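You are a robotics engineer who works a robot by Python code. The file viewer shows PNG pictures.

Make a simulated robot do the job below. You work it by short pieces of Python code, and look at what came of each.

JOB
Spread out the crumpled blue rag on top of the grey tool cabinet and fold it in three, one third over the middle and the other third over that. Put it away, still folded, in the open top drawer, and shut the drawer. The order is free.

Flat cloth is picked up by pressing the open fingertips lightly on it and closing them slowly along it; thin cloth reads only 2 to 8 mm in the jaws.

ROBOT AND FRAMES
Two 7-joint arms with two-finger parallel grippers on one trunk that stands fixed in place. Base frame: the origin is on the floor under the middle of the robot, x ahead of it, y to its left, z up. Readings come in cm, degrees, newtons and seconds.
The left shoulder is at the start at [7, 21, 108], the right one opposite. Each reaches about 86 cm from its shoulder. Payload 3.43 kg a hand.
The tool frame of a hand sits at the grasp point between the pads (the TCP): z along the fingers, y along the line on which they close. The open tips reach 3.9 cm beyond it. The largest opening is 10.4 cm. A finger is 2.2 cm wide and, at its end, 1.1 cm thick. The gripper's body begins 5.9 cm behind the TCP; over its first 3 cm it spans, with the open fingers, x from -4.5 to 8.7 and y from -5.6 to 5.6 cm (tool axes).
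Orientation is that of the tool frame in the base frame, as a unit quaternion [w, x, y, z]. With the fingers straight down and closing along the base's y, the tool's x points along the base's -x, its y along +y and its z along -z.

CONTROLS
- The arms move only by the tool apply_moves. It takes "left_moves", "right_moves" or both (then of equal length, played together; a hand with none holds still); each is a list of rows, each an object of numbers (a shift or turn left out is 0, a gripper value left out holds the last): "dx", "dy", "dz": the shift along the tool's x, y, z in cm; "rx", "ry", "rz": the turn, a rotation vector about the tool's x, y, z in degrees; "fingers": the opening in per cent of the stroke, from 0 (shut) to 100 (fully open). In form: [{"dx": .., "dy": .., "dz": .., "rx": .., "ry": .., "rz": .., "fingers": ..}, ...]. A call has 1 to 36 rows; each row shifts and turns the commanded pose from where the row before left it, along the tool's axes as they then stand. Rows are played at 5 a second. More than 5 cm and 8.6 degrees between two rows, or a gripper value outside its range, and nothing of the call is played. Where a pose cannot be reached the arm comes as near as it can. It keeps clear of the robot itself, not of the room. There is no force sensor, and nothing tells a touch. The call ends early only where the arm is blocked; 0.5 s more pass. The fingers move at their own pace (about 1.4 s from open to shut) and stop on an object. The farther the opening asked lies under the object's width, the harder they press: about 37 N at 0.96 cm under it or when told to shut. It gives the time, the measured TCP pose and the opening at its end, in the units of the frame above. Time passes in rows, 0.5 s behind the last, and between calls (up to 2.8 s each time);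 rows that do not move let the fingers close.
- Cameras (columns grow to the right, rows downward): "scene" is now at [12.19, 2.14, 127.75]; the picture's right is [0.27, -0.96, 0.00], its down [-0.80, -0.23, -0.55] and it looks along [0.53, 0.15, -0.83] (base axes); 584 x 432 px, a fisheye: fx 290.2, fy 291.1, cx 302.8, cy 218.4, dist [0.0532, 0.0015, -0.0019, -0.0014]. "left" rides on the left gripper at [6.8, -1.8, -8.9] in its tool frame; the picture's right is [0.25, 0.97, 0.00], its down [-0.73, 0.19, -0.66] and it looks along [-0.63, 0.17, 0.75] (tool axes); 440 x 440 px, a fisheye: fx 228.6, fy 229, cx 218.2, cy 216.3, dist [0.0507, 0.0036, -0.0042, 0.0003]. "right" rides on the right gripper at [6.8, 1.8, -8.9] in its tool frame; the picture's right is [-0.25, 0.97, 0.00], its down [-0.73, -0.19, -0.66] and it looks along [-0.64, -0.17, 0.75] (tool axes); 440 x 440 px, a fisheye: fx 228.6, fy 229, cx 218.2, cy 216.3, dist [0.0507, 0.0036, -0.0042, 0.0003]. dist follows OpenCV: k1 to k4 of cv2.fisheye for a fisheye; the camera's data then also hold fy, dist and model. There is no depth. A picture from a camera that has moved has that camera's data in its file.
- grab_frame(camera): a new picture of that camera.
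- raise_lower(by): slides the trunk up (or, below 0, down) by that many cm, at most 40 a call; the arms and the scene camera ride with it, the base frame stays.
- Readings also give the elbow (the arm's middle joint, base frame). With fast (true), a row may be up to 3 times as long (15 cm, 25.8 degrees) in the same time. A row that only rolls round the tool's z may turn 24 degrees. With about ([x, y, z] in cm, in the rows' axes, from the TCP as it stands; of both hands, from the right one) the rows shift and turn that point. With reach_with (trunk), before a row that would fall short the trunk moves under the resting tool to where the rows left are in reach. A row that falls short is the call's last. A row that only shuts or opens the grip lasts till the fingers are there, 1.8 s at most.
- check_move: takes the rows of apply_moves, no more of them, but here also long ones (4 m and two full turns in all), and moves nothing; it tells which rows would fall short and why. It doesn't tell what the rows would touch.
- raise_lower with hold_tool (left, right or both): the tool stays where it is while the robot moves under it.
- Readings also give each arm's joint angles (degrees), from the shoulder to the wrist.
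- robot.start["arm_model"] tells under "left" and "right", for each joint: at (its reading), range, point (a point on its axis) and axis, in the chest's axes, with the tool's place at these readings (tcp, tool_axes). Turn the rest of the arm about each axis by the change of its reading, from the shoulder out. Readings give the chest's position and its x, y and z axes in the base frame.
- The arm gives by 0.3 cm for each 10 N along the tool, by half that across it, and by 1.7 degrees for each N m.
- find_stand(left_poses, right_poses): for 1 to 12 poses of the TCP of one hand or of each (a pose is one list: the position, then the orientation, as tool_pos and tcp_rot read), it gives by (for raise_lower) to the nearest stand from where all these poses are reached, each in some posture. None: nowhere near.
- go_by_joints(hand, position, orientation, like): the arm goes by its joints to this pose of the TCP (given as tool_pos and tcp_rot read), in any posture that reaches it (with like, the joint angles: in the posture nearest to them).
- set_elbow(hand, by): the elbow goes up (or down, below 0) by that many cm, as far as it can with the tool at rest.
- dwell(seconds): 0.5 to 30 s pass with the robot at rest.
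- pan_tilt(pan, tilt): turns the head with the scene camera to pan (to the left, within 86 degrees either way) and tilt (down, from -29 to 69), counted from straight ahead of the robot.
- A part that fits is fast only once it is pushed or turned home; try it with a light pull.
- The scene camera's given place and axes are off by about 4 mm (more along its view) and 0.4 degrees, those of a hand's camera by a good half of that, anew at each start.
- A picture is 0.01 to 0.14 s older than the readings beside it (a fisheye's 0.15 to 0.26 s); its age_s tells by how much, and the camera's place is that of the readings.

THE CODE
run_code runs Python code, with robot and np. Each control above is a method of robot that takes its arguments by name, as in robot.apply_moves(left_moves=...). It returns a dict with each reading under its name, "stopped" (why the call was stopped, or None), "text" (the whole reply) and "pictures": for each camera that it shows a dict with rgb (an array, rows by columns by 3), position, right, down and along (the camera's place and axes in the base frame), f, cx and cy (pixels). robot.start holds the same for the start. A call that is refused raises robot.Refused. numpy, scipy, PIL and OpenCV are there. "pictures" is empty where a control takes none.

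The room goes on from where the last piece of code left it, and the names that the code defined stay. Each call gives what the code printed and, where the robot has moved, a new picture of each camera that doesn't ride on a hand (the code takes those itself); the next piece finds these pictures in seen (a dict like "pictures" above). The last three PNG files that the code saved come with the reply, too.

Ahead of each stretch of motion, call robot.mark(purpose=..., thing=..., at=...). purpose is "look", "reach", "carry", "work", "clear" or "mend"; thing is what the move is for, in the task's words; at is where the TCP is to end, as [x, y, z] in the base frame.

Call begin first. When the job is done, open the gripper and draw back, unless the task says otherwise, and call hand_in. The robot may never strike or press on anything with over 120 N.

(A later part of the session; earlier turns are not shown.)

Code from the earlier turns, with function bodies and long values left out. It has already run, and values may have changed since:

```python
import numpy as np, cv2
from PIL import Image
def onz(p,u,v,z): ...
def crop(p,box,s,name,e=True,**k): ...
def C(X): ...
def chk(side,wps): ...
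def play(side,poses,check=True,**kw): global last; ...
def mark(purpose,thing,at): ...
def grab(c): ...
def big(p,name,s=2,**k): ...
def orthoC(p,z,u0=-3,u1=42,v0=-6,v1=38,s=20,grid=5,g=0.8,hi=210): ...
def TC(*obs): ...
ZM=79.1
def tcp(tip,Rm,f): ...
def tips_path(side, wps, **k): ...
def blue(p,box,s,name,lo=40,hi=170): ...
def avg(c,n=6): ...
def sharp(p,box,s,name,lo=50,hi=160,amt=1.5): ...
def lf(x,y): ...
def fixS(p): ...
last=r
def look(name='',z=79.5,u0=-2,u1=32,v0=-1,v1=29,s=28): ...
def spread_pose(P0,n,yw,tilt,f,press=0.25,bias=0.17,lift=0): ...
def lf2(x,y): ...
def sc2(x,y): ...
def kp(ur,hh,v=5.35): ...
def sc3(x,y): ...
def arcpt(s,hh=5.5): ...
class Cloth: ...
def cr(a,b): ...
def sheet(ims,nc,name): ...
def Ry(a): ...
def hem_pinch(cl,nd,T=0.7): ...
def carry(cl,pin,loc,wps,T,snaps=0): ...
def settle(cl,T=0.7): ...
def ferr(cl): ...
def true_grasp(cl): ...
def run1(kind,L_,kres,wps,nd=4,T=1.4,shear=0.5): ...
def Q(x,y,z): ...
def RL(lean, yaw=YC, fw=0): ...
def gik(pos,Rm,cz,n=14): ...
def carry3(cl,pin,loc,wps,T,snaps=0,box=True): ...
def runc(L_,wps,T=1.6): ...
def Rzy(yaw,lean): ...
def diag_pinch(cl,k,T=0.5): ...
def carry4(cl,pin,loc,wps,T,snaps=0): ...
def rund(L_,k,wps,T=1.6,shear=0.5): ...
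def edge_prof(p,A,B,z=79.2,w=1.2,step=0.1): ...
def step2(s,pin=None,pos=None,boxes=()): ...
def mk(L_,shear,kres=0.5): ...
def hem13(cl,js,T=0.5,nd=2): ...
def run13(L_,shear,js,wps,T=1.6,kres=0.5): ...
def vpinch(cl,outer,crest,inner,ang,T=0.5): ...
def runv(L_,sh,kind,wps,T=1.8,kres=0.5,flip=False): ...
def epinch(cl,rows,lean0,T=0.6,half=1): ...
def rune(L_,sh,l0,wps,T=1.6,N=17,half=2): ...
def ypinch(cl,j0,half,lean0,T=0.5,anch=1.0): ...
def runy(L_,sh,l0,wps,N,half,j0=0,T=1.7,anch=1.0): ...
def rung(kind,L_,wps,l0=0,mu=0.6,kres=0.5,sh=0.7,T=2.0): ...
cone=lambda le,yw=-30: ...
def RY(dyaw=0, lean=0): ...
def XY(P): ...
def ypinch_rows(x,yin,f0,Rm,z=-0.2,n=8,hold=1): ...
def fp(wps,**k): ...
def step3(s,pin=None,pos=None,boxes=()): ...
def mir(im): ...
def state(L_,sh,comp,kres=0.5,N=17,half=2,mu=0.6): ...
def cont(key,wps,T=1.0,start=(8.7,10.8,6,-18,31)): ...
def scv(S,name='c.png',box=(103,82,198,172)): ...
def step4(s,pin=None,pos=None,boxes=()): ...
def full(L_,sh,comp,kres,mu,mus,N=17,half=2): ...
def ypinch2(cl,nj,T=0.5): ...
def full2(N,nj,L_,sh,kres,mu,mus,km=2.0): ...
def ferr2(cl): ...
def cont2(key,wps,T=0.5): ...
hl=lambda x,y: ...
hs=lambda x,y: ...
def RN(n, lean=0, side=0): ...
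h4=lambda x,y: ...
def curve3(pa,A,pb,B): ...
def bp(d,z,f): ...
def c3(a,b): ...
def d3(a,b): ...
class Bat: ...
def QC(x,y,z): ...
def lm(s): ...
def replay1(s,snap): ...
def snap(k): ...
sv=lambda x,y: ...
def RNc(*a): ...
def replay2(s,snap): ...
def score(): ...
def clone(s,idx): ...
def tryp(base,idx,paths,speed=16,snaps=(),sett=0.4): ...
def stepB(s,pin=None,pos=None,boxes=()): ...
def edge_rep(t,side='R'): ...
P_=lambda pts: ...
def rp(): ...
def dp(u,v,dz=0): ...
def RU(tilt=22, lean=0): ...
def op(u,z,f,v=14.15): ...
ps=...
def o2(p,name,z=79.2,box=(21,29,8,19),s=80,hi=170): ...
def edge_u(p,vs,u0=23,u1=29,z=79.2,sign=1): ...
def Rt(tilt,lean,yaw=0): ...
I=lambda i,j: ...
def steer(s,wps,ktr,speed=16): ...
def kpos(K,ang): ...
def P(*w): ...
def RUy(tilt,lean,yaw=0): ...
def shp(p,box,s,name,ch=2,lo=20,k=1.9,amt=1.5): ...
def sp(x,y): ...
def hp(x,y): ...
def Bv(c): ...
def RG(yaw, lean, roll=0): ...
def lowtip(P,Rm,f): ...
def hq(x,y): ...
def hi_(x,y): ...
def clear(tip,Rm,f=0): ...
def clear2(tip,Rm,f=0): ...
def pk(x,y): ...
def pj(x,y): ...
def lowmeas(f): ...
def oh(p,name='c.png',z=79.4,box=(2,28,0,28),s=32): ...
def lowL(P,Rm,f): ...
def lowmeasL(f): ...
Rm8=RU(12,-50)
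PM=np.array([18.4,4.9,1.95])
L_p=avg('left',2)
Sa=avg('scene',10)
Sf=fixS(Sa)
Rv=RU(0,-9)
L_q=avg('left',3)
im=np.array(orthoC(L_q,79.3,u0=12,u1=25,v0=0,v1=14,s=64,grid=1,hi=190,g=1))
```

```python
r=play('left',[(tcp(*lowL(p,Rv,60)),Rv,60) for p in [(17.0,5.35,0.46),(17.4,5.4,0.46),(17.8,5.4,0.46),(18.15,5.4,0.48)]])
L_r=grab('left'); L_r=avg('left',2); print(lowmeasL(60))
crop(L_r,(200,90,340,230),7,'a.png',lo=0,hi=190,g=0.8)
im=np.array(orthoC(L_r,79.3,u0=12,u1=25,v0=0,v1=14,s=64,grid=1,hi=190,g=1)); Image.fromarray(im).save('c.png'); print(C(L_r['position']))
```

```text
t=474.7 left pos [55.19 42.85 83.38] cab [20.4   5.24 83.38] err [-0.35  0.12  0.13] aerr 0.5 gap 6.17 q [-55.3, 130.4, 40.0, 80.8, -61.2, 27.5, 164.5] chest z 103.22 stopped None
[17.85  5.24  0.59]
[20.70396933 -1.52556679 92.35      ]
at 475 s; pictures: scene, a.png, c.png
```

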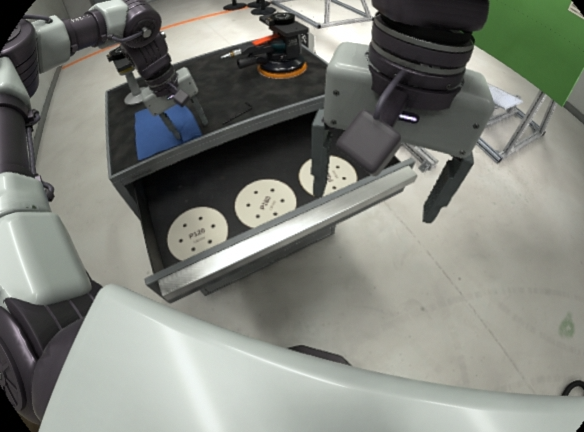

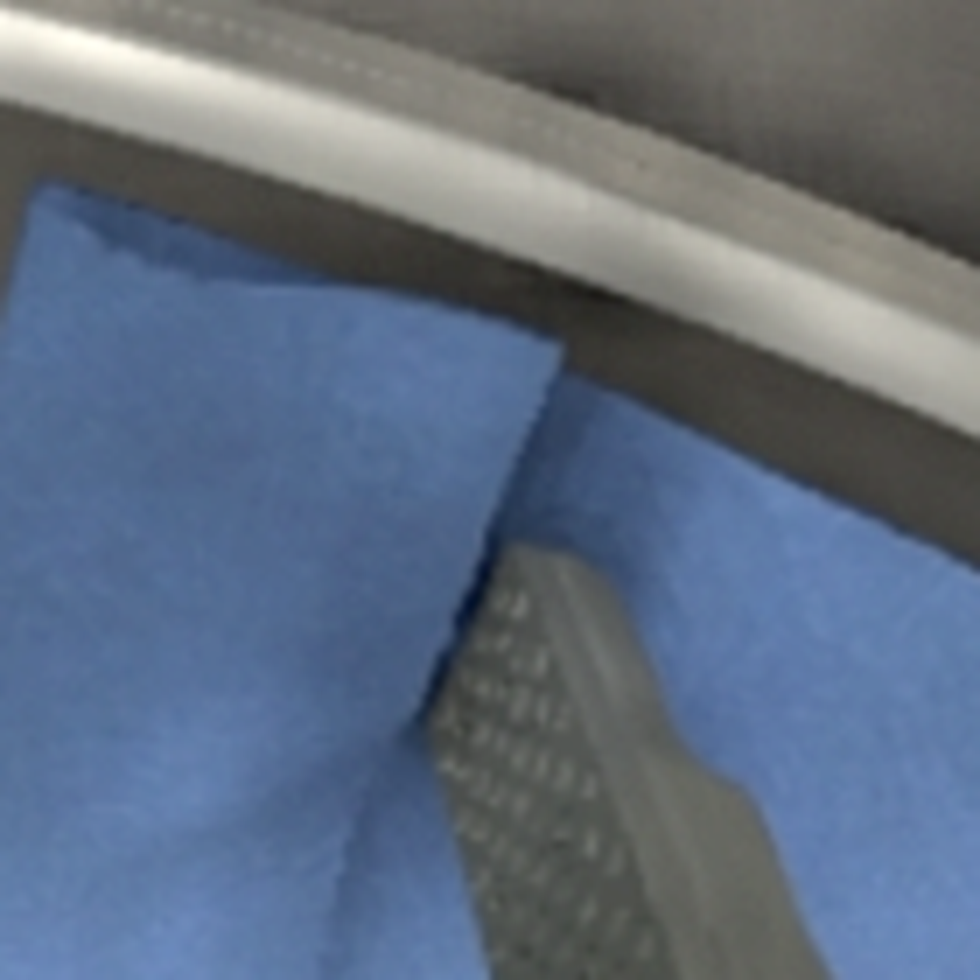

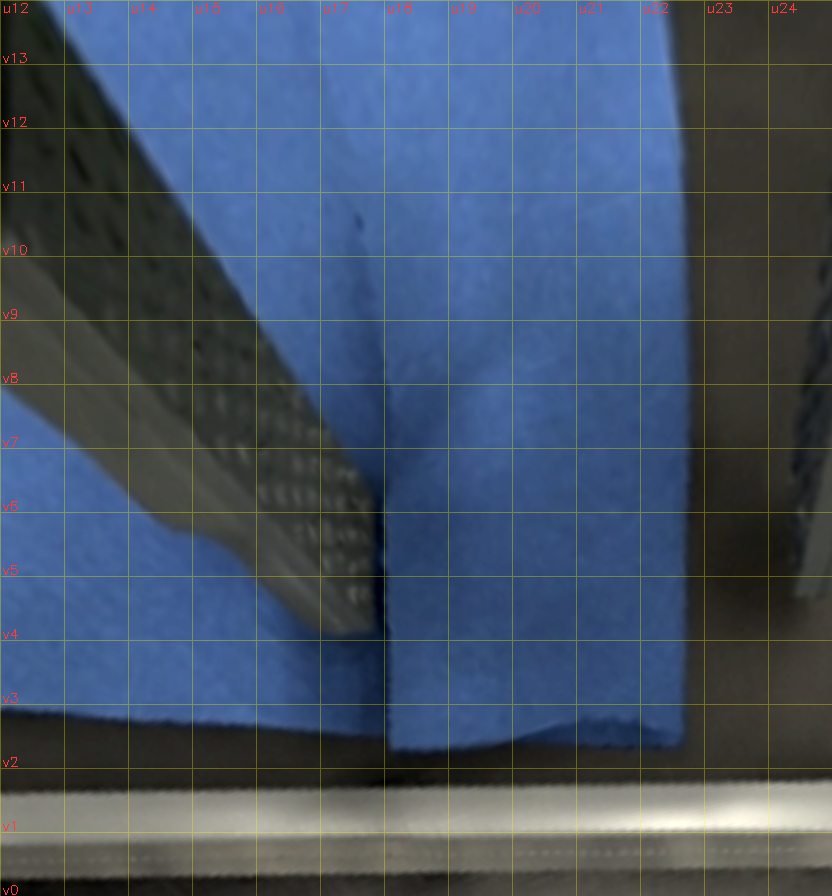

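```python
S=avg('scene',6); Lp=avg('left',6)
big(Lp,'a.png',2)
scv(S,'b.png')
oh(S,'c.png')
print(lowmeasL(60))
```

```text
[ 19.59 -53.88 122.84]
[17.85  5.24  0.59]
at 475 s; pictures: a.png, b.png, c.png
```

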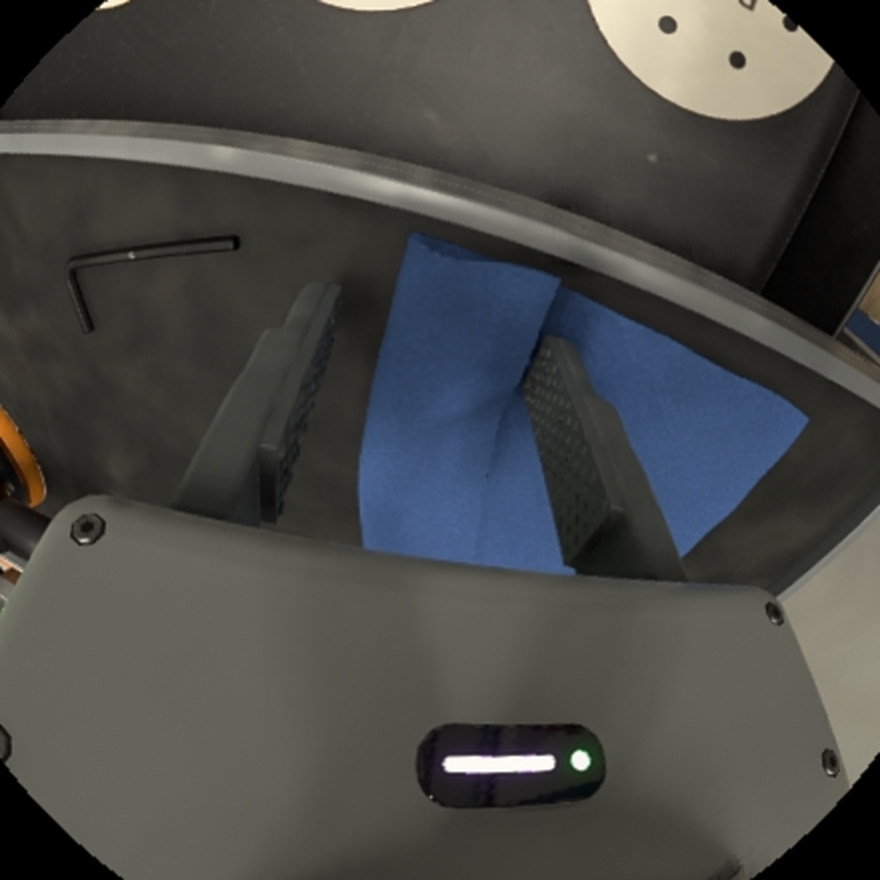

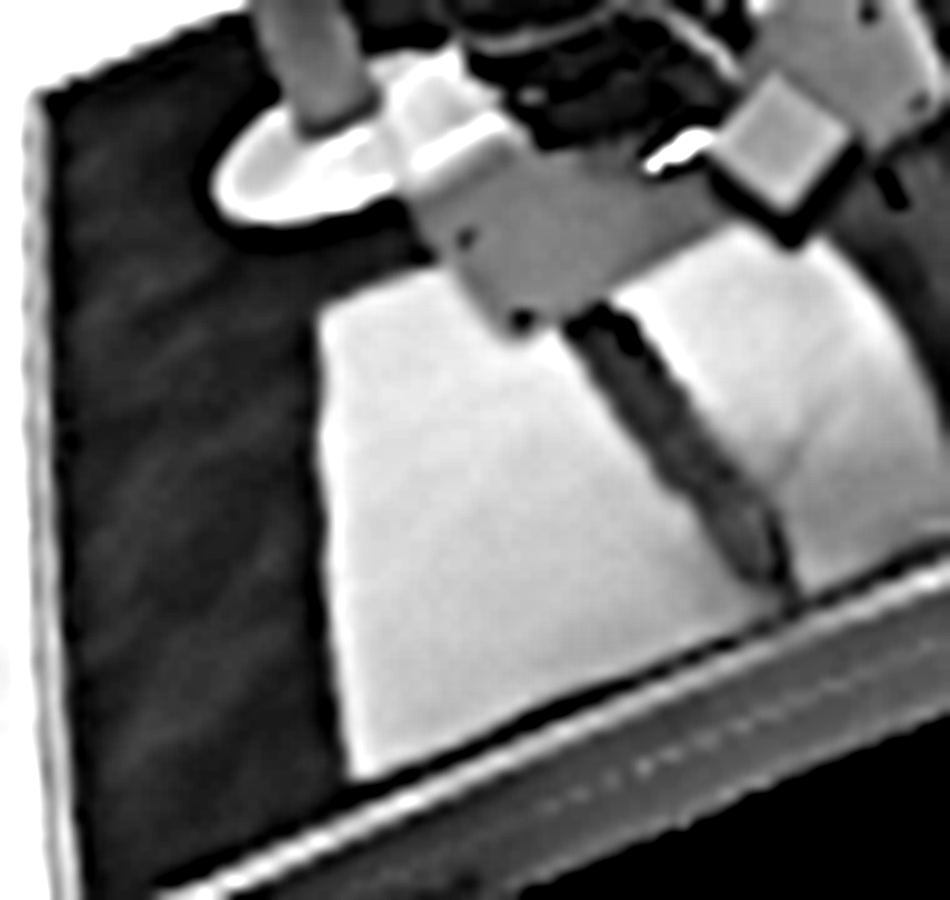

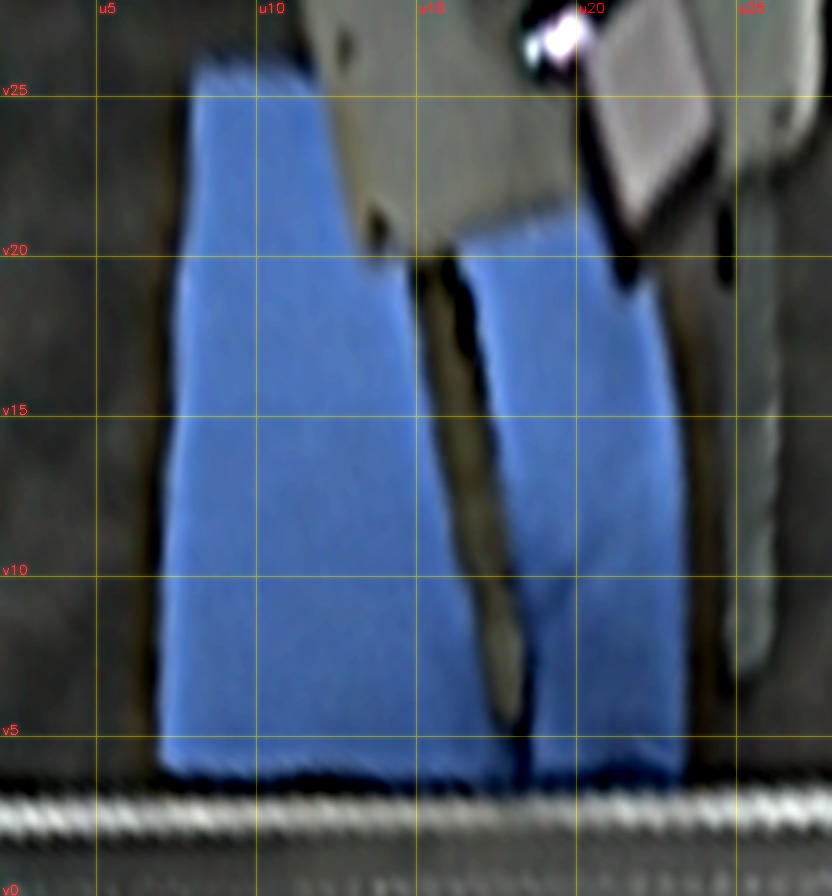

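```python
shp(Lp,(180,100,330,250),6,'a.png')
oh(fixS(S),'c.png')
print(C(np.array(last['left']['tool_pos'])) if 'left' in last else last.keys())
```

```text
[ 19.59 -53.88 122.84]
dict_keys(['stopped', 'text', 't', 'left_tool_pos', 'left_tcp_rot', 'left_finger_gap', 'left_joint angles', 'left_elbow', 'right_tool_pos', 'right_tcp_rot', 'right_finger_gap', 'right_joint angles', 'right_elbow', "left joints allow a turn about the tool's z of", 'trunk travel left (down, up)', 'chest position', 'chest axes', 'head pan, tilt', 'pictures'])
at 475 s; pictures: a.png, c.png
```

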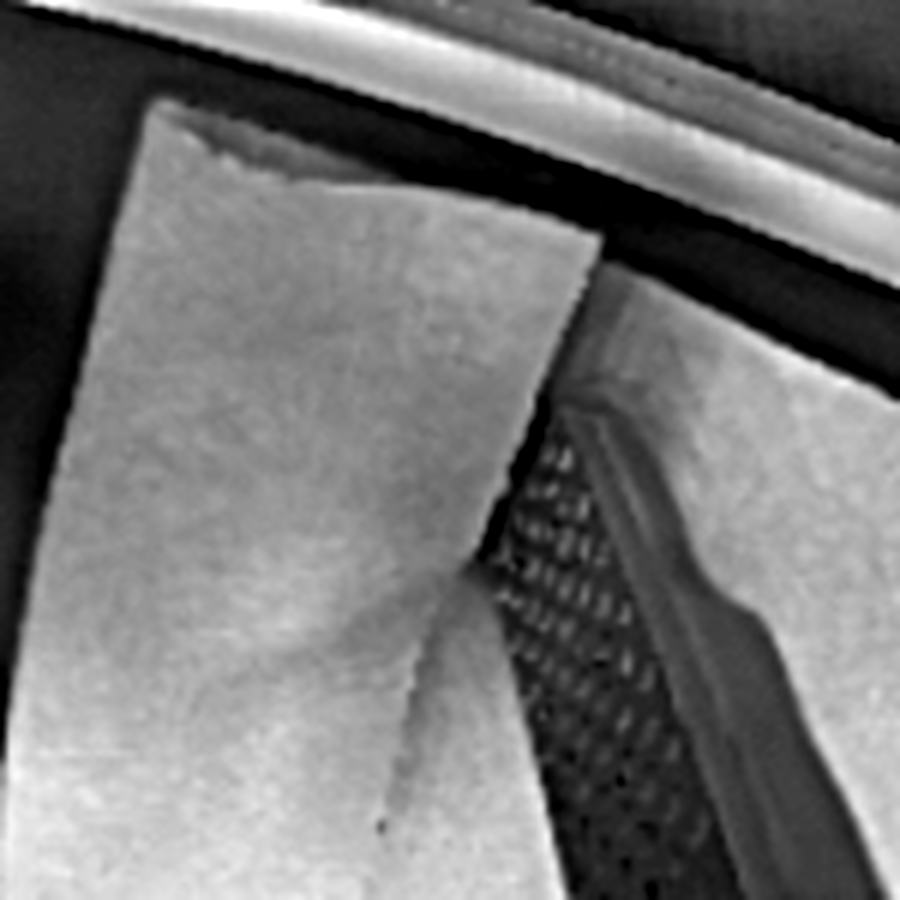

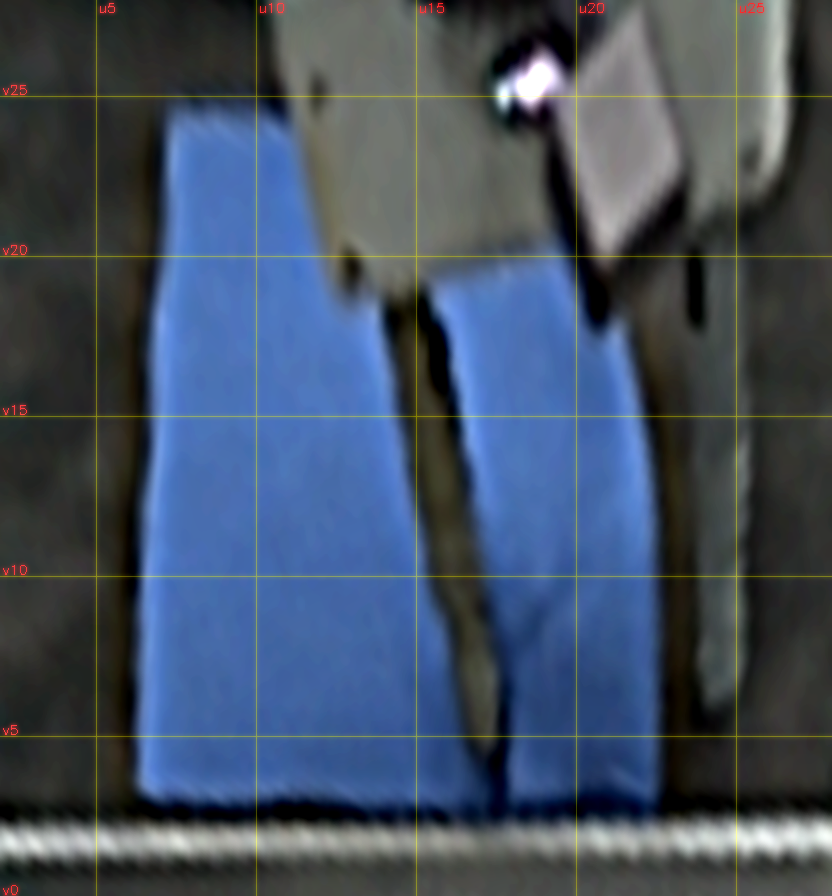

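```python
R1=RU(0,-15)
w=[(lowL((18.45,5.4,0.7),RU(0,-11),60),RU(0,-11),60),(lowL((18.85,5.4,1.25),R1,60),R1,60)]
ps=tips_path('left',w,nmin=6)
print(len(ps))
r=play('left',ps)
print(lowmeasL(60))
Lp=avg('left',6); S=avg('scene',6)
shp(Lp,(180,100,330,250),6,'a.png'); scv(S,'b.png')
```

```text
Traceback (most recent call last):
  File "code238", line 3, in <module>
    ps=tips_path('left',w,nmin=6)
  File "code25", line 4, in tips_path
    return plan(side,[(tcp(t,Rm,f),Rm,f) for t,Rm,f in wps],**k)
                       ~~~^^^^^^^^
  File "code20", line 4, in tcp
    def tcp(tip,Rm,f): return np.asarray(tip,float)-Rm[:,2]*tipz(f)
                              ~~~~~~~~~~^^^^^^^^^^^
ValueError: setting an array element with a sequence. The requested array has an inhomogeneous shape after 1 dimensions. The detected shape was (3,) + inhomogeneous part.
at 475 s; pictures: none, as the robot has not moved
```

```python
x=lowL((18.15,5.4,0.48),RU(0,-9),60); print(x)
print(tcp(*x))
```

```text
(array([55.88735632, 42.36658289, 80.06807553]), array([[-7.16050125e-01, -6.89454725e-01,  1.09198901e-01],
       [-6.98048865e-01,  7.07234360e-01, -1.12014918e-01],
       [-3.64434567e-18, -1.56434465e-01, -9.87688341e-01]]), 60)
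[55.535455   42.72755903 83.25097232]
at 475 s; pictures: none, as the robot has not moved
```

```python
w=[lowL((18.45,5.4,0.7),RU(0,-11),60),lowL((18.85,5.4,1.25),RU(0,-15),60)]
ps=tips_path('left',w,nmin=6)
print(len(ps))
r=play('left',ps)
print(lowmeasL(60))
Lp=avg('left',6); S=avg('scene',6)
shp(Lp,(180,100,330,250),6,'a.png'); scv(S,'b.png')
```

```text
6
t=476.2 left pos [55.45 42.47 84.25] cab [20.85  5.16 84.25] err [-0.3  -0.04 -0.02] aerr 0.7 gap 6.17 q [-53.7, 126.2, 41.9, 83.5, -58.7, 26.8, 164.9] chest z 103.22 stopped None
[18.71  5.18  1.21]
at 476 s; pictures: scene, a.png, b.png
```

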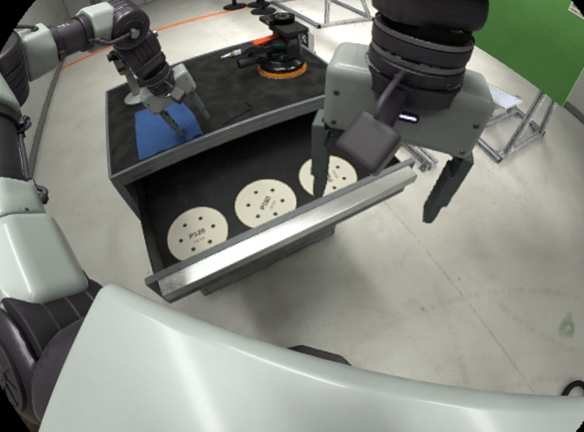

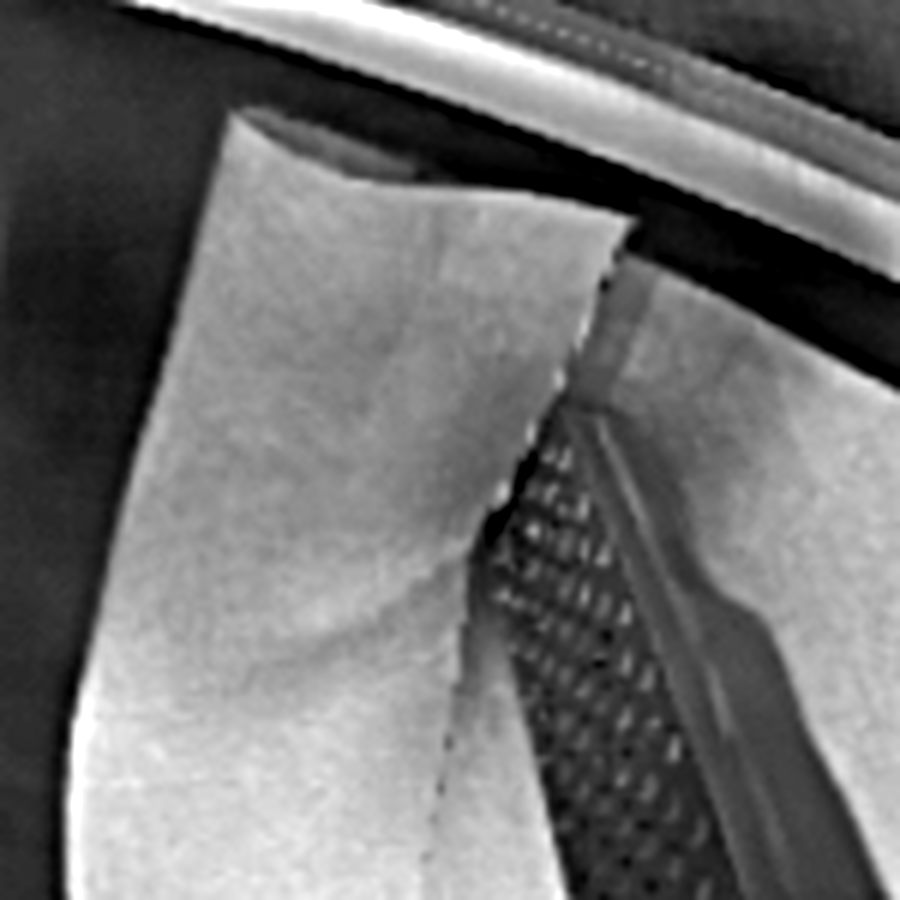

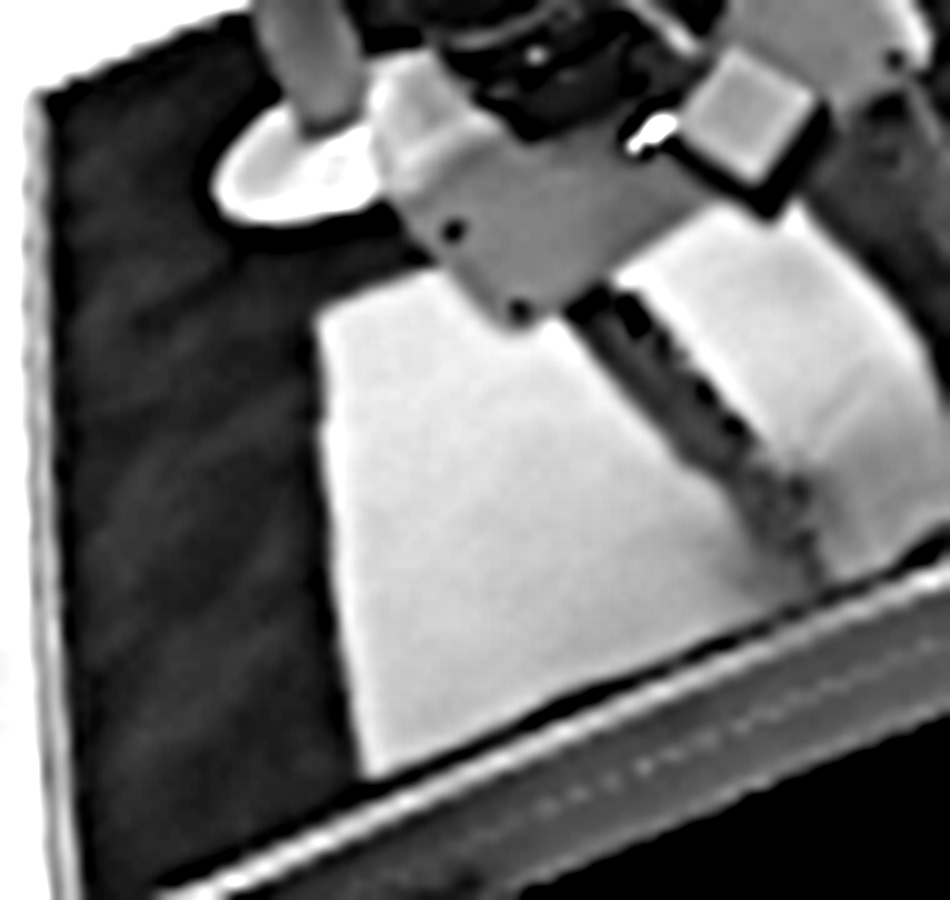

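```python
w=[lowL((19.1,5.4,1.7),RU(0,-23),55),lowL((19.4,5.4,1.95),RU(0,-33),45)]
print(chk('left',[(tcp(*x),x[1]) for x in w]))
ps=tips_path('left',w,nmin=7)
print(len(ps))
r=play('left',ps)
print(lowmeasL(45))
Lp=avg('left',6); S=avg('scene',6)
shp(Lp,(180,100,330,250),6,'a.png'); scv(S,'b.png')
```

```text
every row is in reach
7
t=477.9 left pos [54.61 43.32 84.87] cab [19.66  5.15 84.87] err [-0.24 -0.11  0.06] aerr 0.3 gap 4.66 q [-51.9, 111.4, 45.2, 89.2, -48.9, 26.4, 162.0] chest z 103.22 stopped None
[19.32  5.16  2.  ]
at 478 s; pictures: scene, a.png, b.png
```

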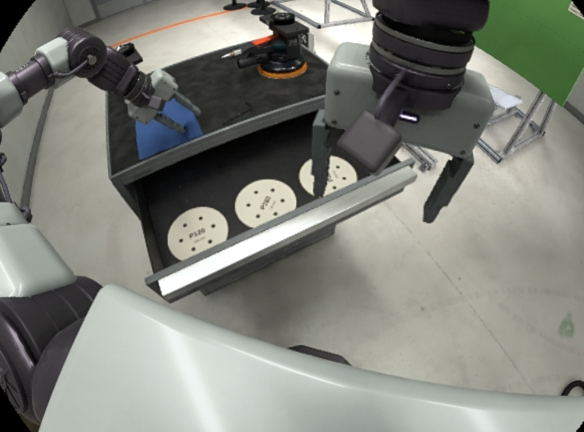

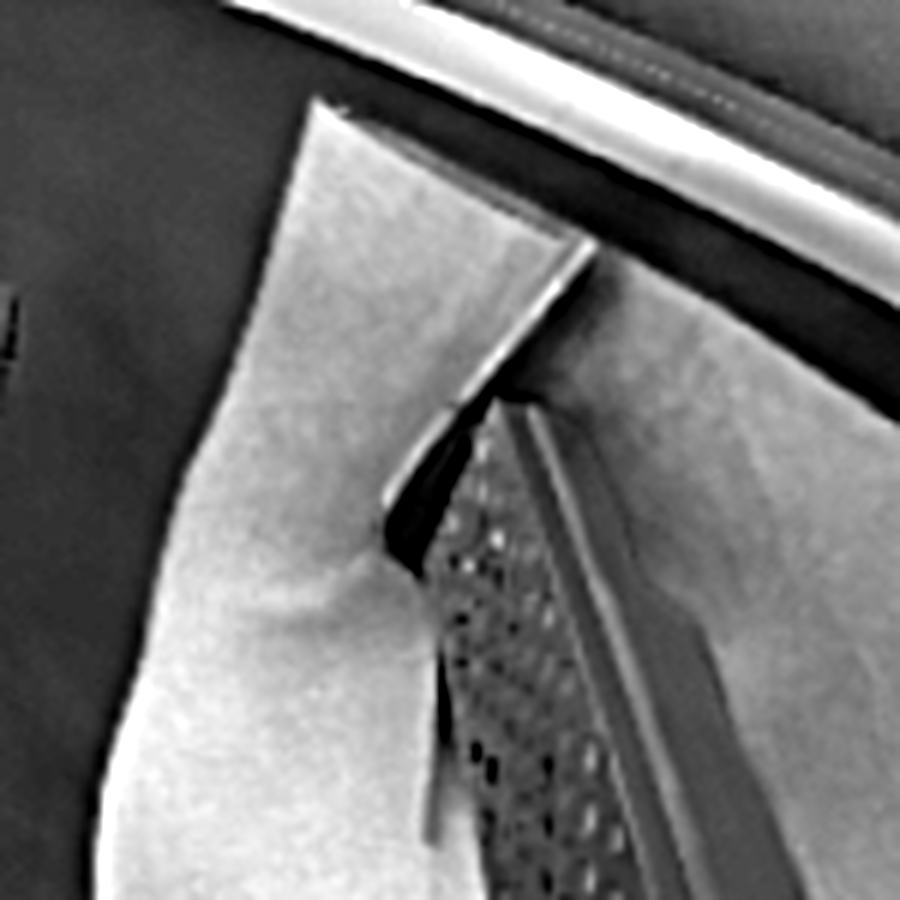

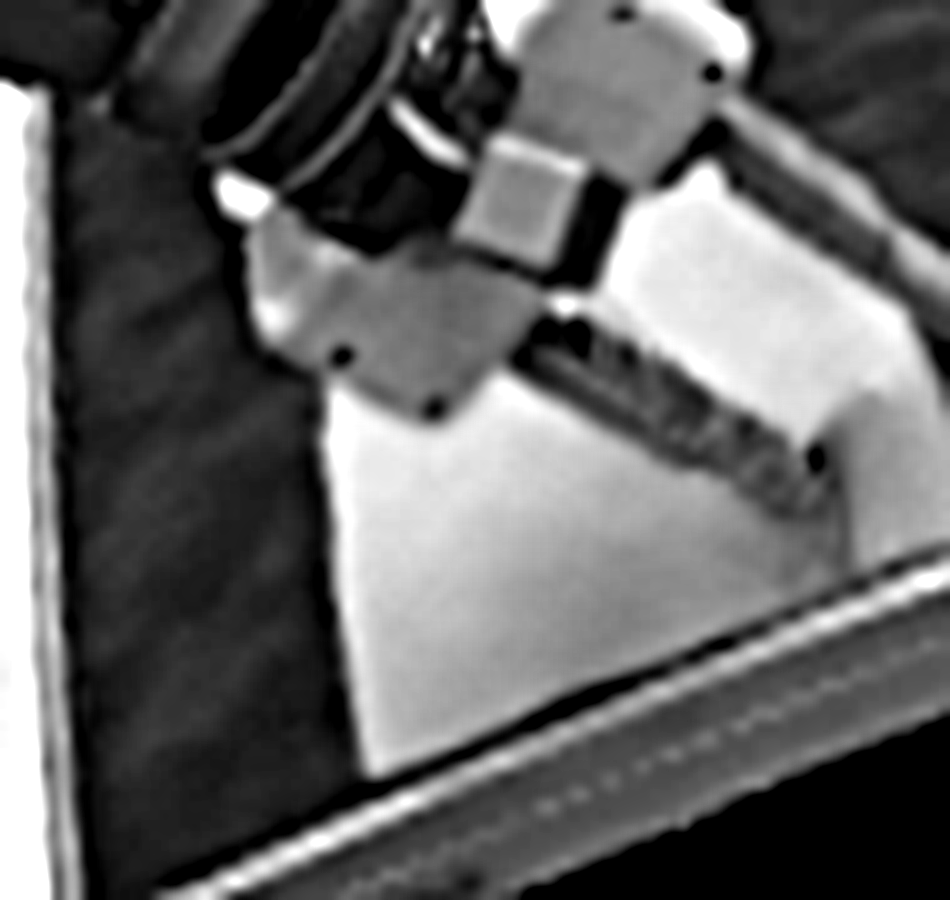

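```python
Sf=fixS(S)
def hp(x,y,box=(180,100),s=6): return (box[0]+x/s-0.5,box[1]+y/s-0.5)
def sp(x,y): return (103+x/10-0.5,82+y/10-0.5)
import inspect
try:
    print(TC((Lp,*hp(380,530)),(Sf,*sp(830,438))))
except Exception as e: print('e',e)
for name,(x,y) in dict(K1=(595,240),a=(460,405),b=(385,505),b2=(378,540),c=(435,630),d=(428,840),tipf=(497,400),tipb=(422,572),fold=(315,100)).items():
    print(name,[np.round(C(onz(Lp,*hp(x,y),ZM+z))[:2],2).tolist() for z in (0.2,1,1.5,2,2.5)])
for name,(x,y) in dict(top=(830,438),dark=(815,458),e1=(845,480),e2=(850,560),tip=(835,500),c=(797,440)).items():
    print(name,[np.round(C(onz(Sf,*sp(x,y),ZM+z))[:2],2).tolist() for z in (0.2,1,1.5,2,2.5)])
big(Lp,'a.png',2)
shp(S,(165,105,210,150),20,'b.png')
```

```text
(array([19.84,  5.46, 81.76]), [0.13, 0.13])
K1 [[19.66, 2.56], [19.48, 2.32], [19.37, 2.17], [19.26, 2.02], [19.14, 1.86]]
a [[20.36, 5.05], [20.14, 4.67], [20.0, 4.43], [19.86, 4.19], [19.72, 3.95]]
b [[20.76, 6.73], [20.52, 6.25], [20.37, 5.95], [20.21, 5.65], [20.06, 5.35]]
b2 [[20.68, 7.22], [20.44, 6.71], [20.29, 6.39], [20.14, 6.08], [19.99, 5.76]]
c [[19.55, 7.93], [19.37, 7.39], [19.26, 7.04], [19.16, 6.7], [19.05, 6.36]]
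d [[18.4, 10.97], [18.29, 10.25], [18.23, 9.8], [18.16, 9.35], [18.09, 8.9]]
tipf [[19.98, 4.77], [19.78, 4.4], [19.65, 4.17], [19.53, 3.94], [19.41, 3.71]]
tipb [[20.0, 7.29], [19.8, 6.78], [19.67, 6.46], [19.55, 6.14], [19.42, 5.82]]
fold [[23.26, 2.5], [22.87, 2.26], [22.63, 2.11], [22.39, 1.96], [22.15, 1.81]]
top [[19.74, 8.88], [19.73, 7.73], [19.73, 7.01], [19.73, 6.29], [19.73, 5.57]]
dark [[19.21, 8.31], [19.22, 7.16], [19.22, 6.45], [19.23, 5.74], [19.23, 5.02]]
e1 [[19.72, 6.96], [19.71, 5.84], [19.71, 5.14], [19.71, 4.44], [19.71, 3.74]]
e2 [[19.15, 3.84], [19.16, 2.78], [19.16, 2.11], [19.17, 1.45], [19.17, 0.79]]
tip [[19.32, 6.33], [19.32, 5.22], [19.32, 4.53], [19.33, 3.84], [19.33, 3.15]]
c [[18.94, 9.33], [18.96, 8.17], [18.96, 7.44], [18.97, 6.72], [18.98, 5.99]]
at 478 s; pictures: a.png, b.png
```

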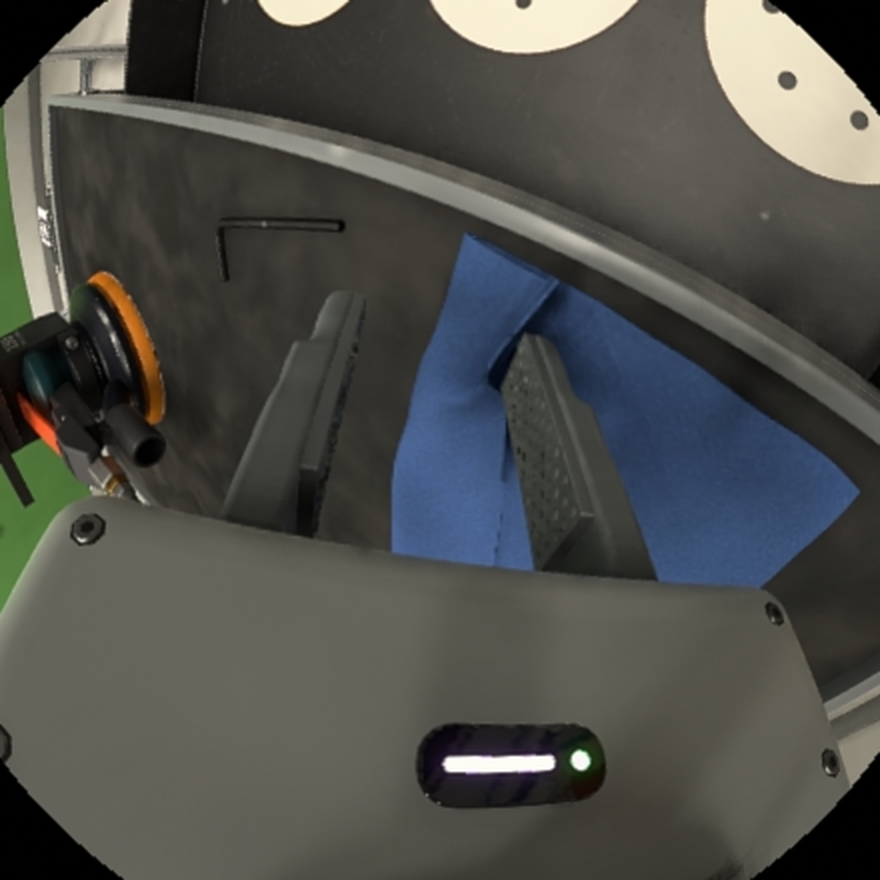

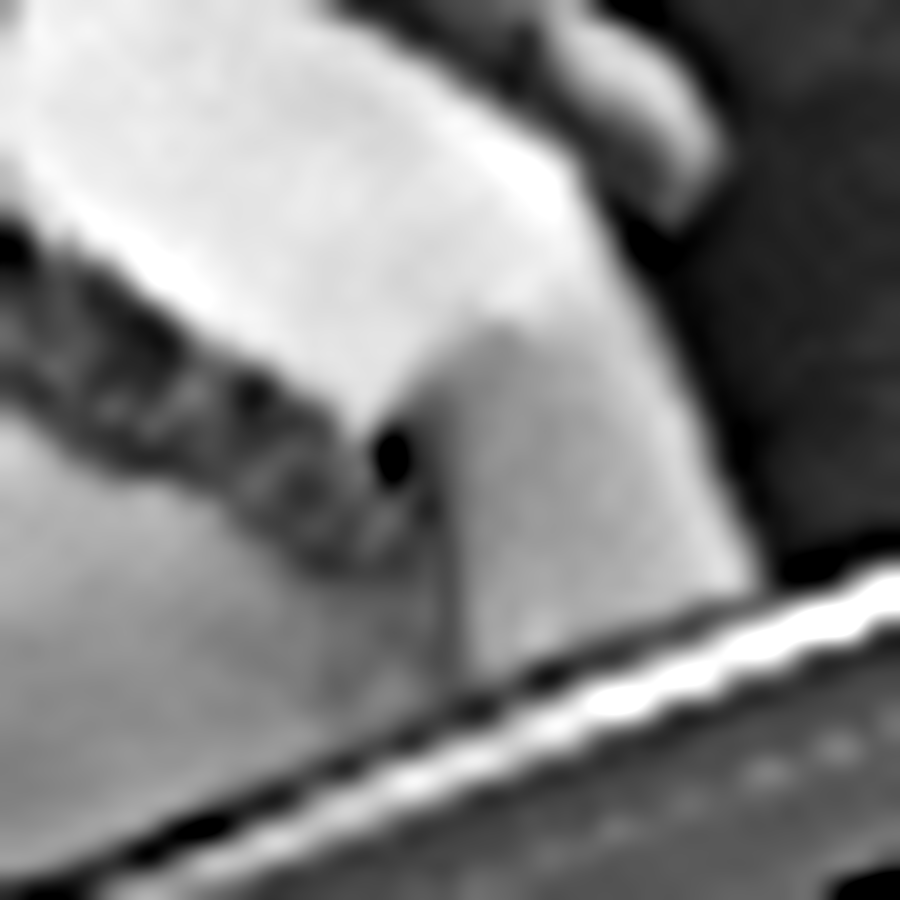

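```python
w=[lowL((19.7,5.35,1.55),RU(0,-38),40),lowL((20.0,5.25,1.2),RU(0,-42),34)]
print(chk('left',[(tcp(*x),x[1]) for x in w]))
ps=tips_path('left',w,nmin=5)
print(len(ps))
r=play('left',ps)
print(lowmeasL(34))
Lp=avg('left',6); S=avg('scene',6)
shp(Lp,(180,100,330,250),6,'a.png'); shp(S,(165,105,210,150),20,'b.png')
```

```text
every row is in reach
5
t=479.2 left pos [54.4  43.5  83.61] cab [19.38  5.13 83.61] err [-0.14 -0.04  0.06] aerr 0.5 gap 3.6 q [-55.3, 105.0, 46.2, 90.7, -39.8, 27.6, 160.0] chest z 103.22 stopped None
[19.95  5.13  1.26]
at 479 s; pictures: scene, a.png, b.png
```

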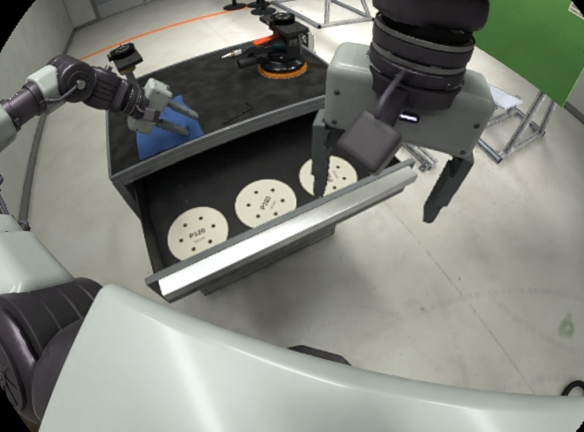

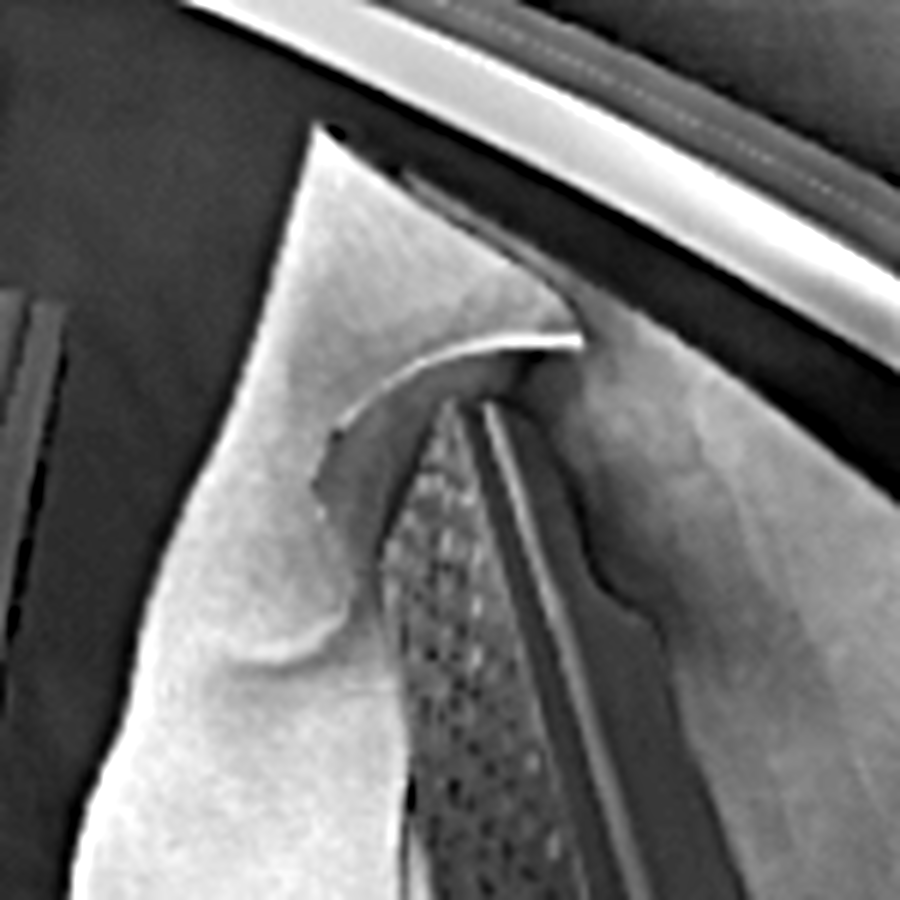

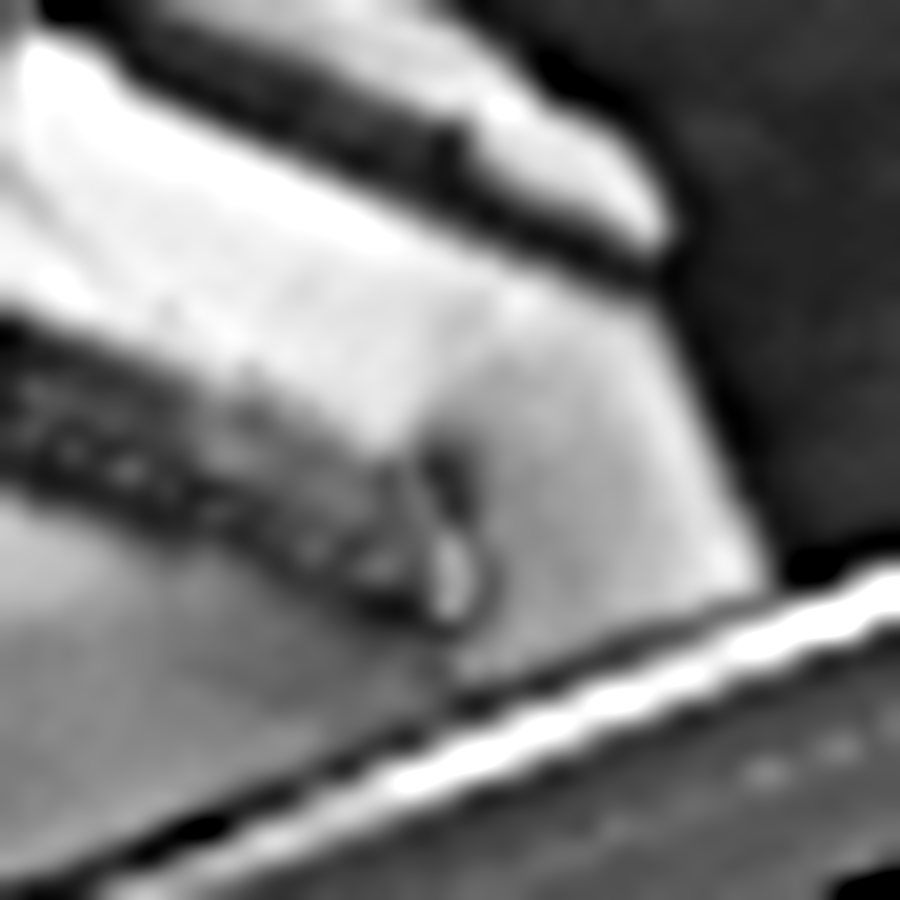

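```python
Sf=fixS(S)
def sp2(x,y,box=(165,105),s=20): return (box[0]+x/s-0.5,box[1]+y/s-0.5)
P0=np.array(last['left_tool_pos']); 
from scipy.spatial.transform import Rotation as Rot
q=last['left_tcp_rot']; Rm=Rot.from_quat([q[1],q[2],q[3],q[0]]).as_matrix()
def tl(X): return np.round(Rm.T@(X-P0),2).tolist()
for name,(x,y) in dict(K1=(580,342),a=(480,345),a2=(390,385),b=(335,435),b2=(315,487),b3=(350,590),c=(385,600),d=(410,760),tipf=(452,400),tipb=(382,560),fold=(318,125)).items():
    print(name,[(np.round(C(onz(Lp,*hp(x,y),ZM+z))[:2],2).tolist(),tl(onz(Lp,*hp(x,y),ZM+z))) for z in (0.3,1.2,2,2.6)])
for name,(x,y) in dict(top=(440,430),e0=(475,470),e1=(490,580),K1=(450,670),tip=(460,590),c=(380,450)).items():
    print(name,[np.round(C(onz(Sf,*sp2(x,y),ZM+z))[:2],2).tolist() for z in (0.3,1.2,2,2.6)])
big(Lp,'a.png',2)
```

```text
K1 [([19.17, 2.94], [2.2, 2.99, 2.97]), ([18.83, 2.58], [2.56, 2.63, 2.07]), ([18.53, 2.26], [2.88, 2.31, 1.28]), ([18.3, 2.02], [3.12, 2.08, 0.68])]
a [([20.15, 3.53], [1.61, 2.27, 3.63]), ([19.74, 3.12], [2.01, 1.96, 2.68]), ([19.37, 2.76], [2.37, 1.7, 1.84]), ([19.09, 2.49], [2.64, 1.49, 1.21])]
a2 [([20.97, 4.48], [0.66, 1.67, 4.18]), ([20.49, 4.0], [1.13, 1.41, 3.19]), ([20.07, 3.58], [1.55, 1.18, 2.31]), ([19.75, 3.26], [1.87, 1.01, 1.66])]
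b [([21.41, 5.38], [-0.25, 1.35, 4.47]), ([20.9, 4.84], [0.29, 1.11, 3.47]), ([20.44, 4.36], [0.77, 0.91, 2.57]), ([20.11, 3.99], [1.14, 0.75, 1.9])]
b2 [([21.43, 6.11], [-0.98, 1.33, 4.49]), ([20.92, 5.51], [-0.38, 1.1, 3.48]), ([20.47, 4.98], [0.15, 0.89, 2.58]), ([20.13, 4.58], [0.55, 0.74, 1.91])]
b3 [([20.54, 7.01], [-1.87, 1.99, 3.89]), ([20.1, 6.34], [-1.21, 1.71, 2.93]), ([19.7, 5.75], [-0.62, 1.46, 2.07]), ([19.41, 5.3], [-0.17, 1.27, 1.43])]
c [([20.08, 6.83], [-1.69, 2.33, 3.58]), ([19.67, 6.17], [-1.04, 2.02, 2.64]), ([19.31, 5.59], [-0.46, 1.75, 1.8]), ([19.03, 5.16], [-0.03, 1.55, 1.18])]
d [([18.99, 8.49], [-3.36, 3.14, 2.84]), ([18.66, 7.72], [-2.58, 2.77, 1.96]), ([18.37, 7.02], [-1.89, 2.45, 1.17]), ([18.15, 6.5], [-1.37, 2.2, 0.58])]
tipf [([20.22, 4.23], [0.91, 2.22, 3.67]), ([19.8, 3.77], [1.36, 1.92, 2.73]), ([19.43, 3.36], [1.77, 1.65, 1.88]), ([19.15, 3.06], [2.07, 1.46, 1.25])]
tipb [([20.3, 6.4], [-1.27, 2.17, 3.73]), ([19.88, 5.78], [-0.65, 1.87, 2.78]), ([19.5, 5.23], [-0.1, 1.61, 1.93]), ([19.21, 4.81], [0.32, 1.41, 1.3])]
fold [([22.83, 2.27], [2.86, 0.29, 5.43]), ([22.21, 1.96], [3.17, 0.14, 4.35]), ([21.66, 1.69], [3.44, 0.0, 3.39]), ([21.25, 1.48], [3.65, -0.1, 2.67])]
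top [[19.9, 8.28], [19.9, 6.99], [19.89, 5.85], [19.88, 4.99]]
e0 [[20.13, 7.21], [20.12, 5.94], [20.11, 4.82], [20.1, 3.97]]
e1 [[19.82, 4.96], [19.82, 3.74], [19.81, 2.66], [19.81, 1.85]]
K1 [[19.0, 3.58], [19.01, 2.39], [19.02, 1.34], [19.03, 0.54]]
tip [[19.44, 5.0], [19.45, 3.78], [19.45, 2.69], [19.45, 1.88]]
c [[19.12, 8.35], [19.13, 7.06], [19.14, 5.92], [19.14, 5.06]]
at 479 s; pictures: a.png
```

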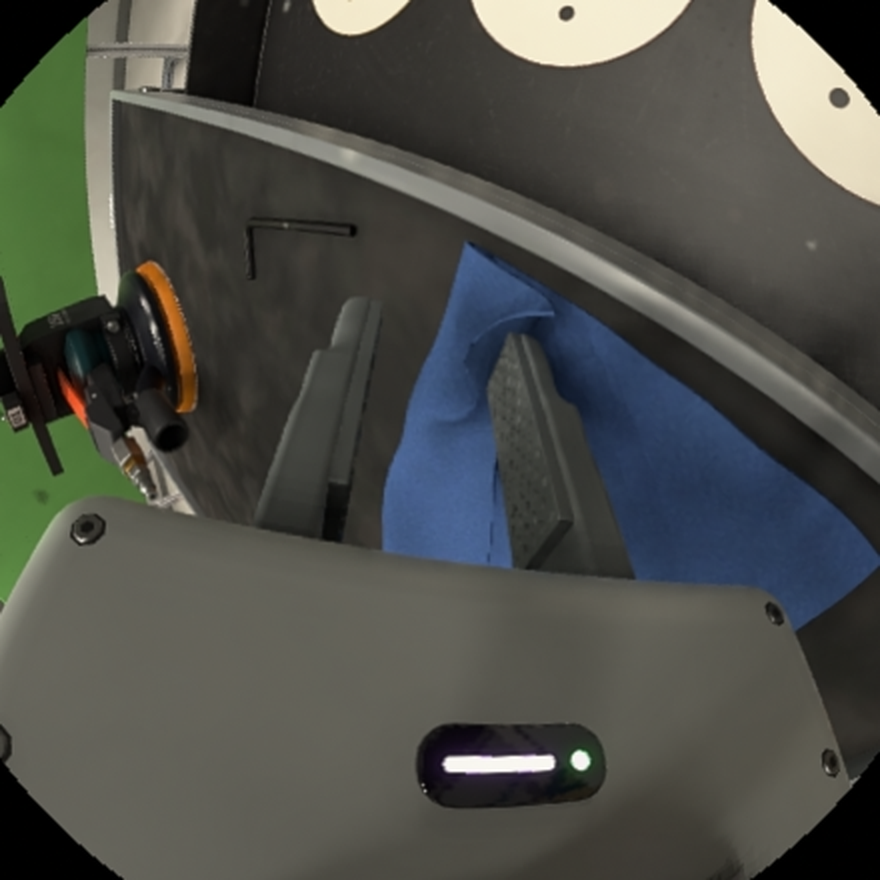

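```python
w=[lowL((20.2,4.85,1.15),RU(0,-45),32),lowL((20.8,4.75,1.15),RU(0,-48),30)]
print(chk('left',[(tcp(*x),x[1]) for x in w]), [clear2(*x) for x in w])
ps=tips_path('left',w,nmin=5)
print(len(ps))
r=play('left',ps)
print(lowmeasL(30))
Lp=avg('left',6); S=avg('scene',6)
shp(Lp,(180,100,330,250),6,'a.png'); shp(S,(165,105,210,150),20,'b.png')
```

```text
every row is in reach [[15.7, 23.2, 14.2, 4.5], [15.8, 23.2, 14.2, 3.9]]
5
t=480.7 left pos [54.16 42.98 83.28] cab [19.59  4.59 83.28] err [-0.28  0.06  0.05] aerr 0.5 gap 3.13 q [-50.9, 102.9, 37.6, 93.0, -29.3, 28.8, 162.5] chest z 102.8 stopped None
[20.58  4.61  1.21]
at 481 s; pictures: scene, a.png, b.png
```

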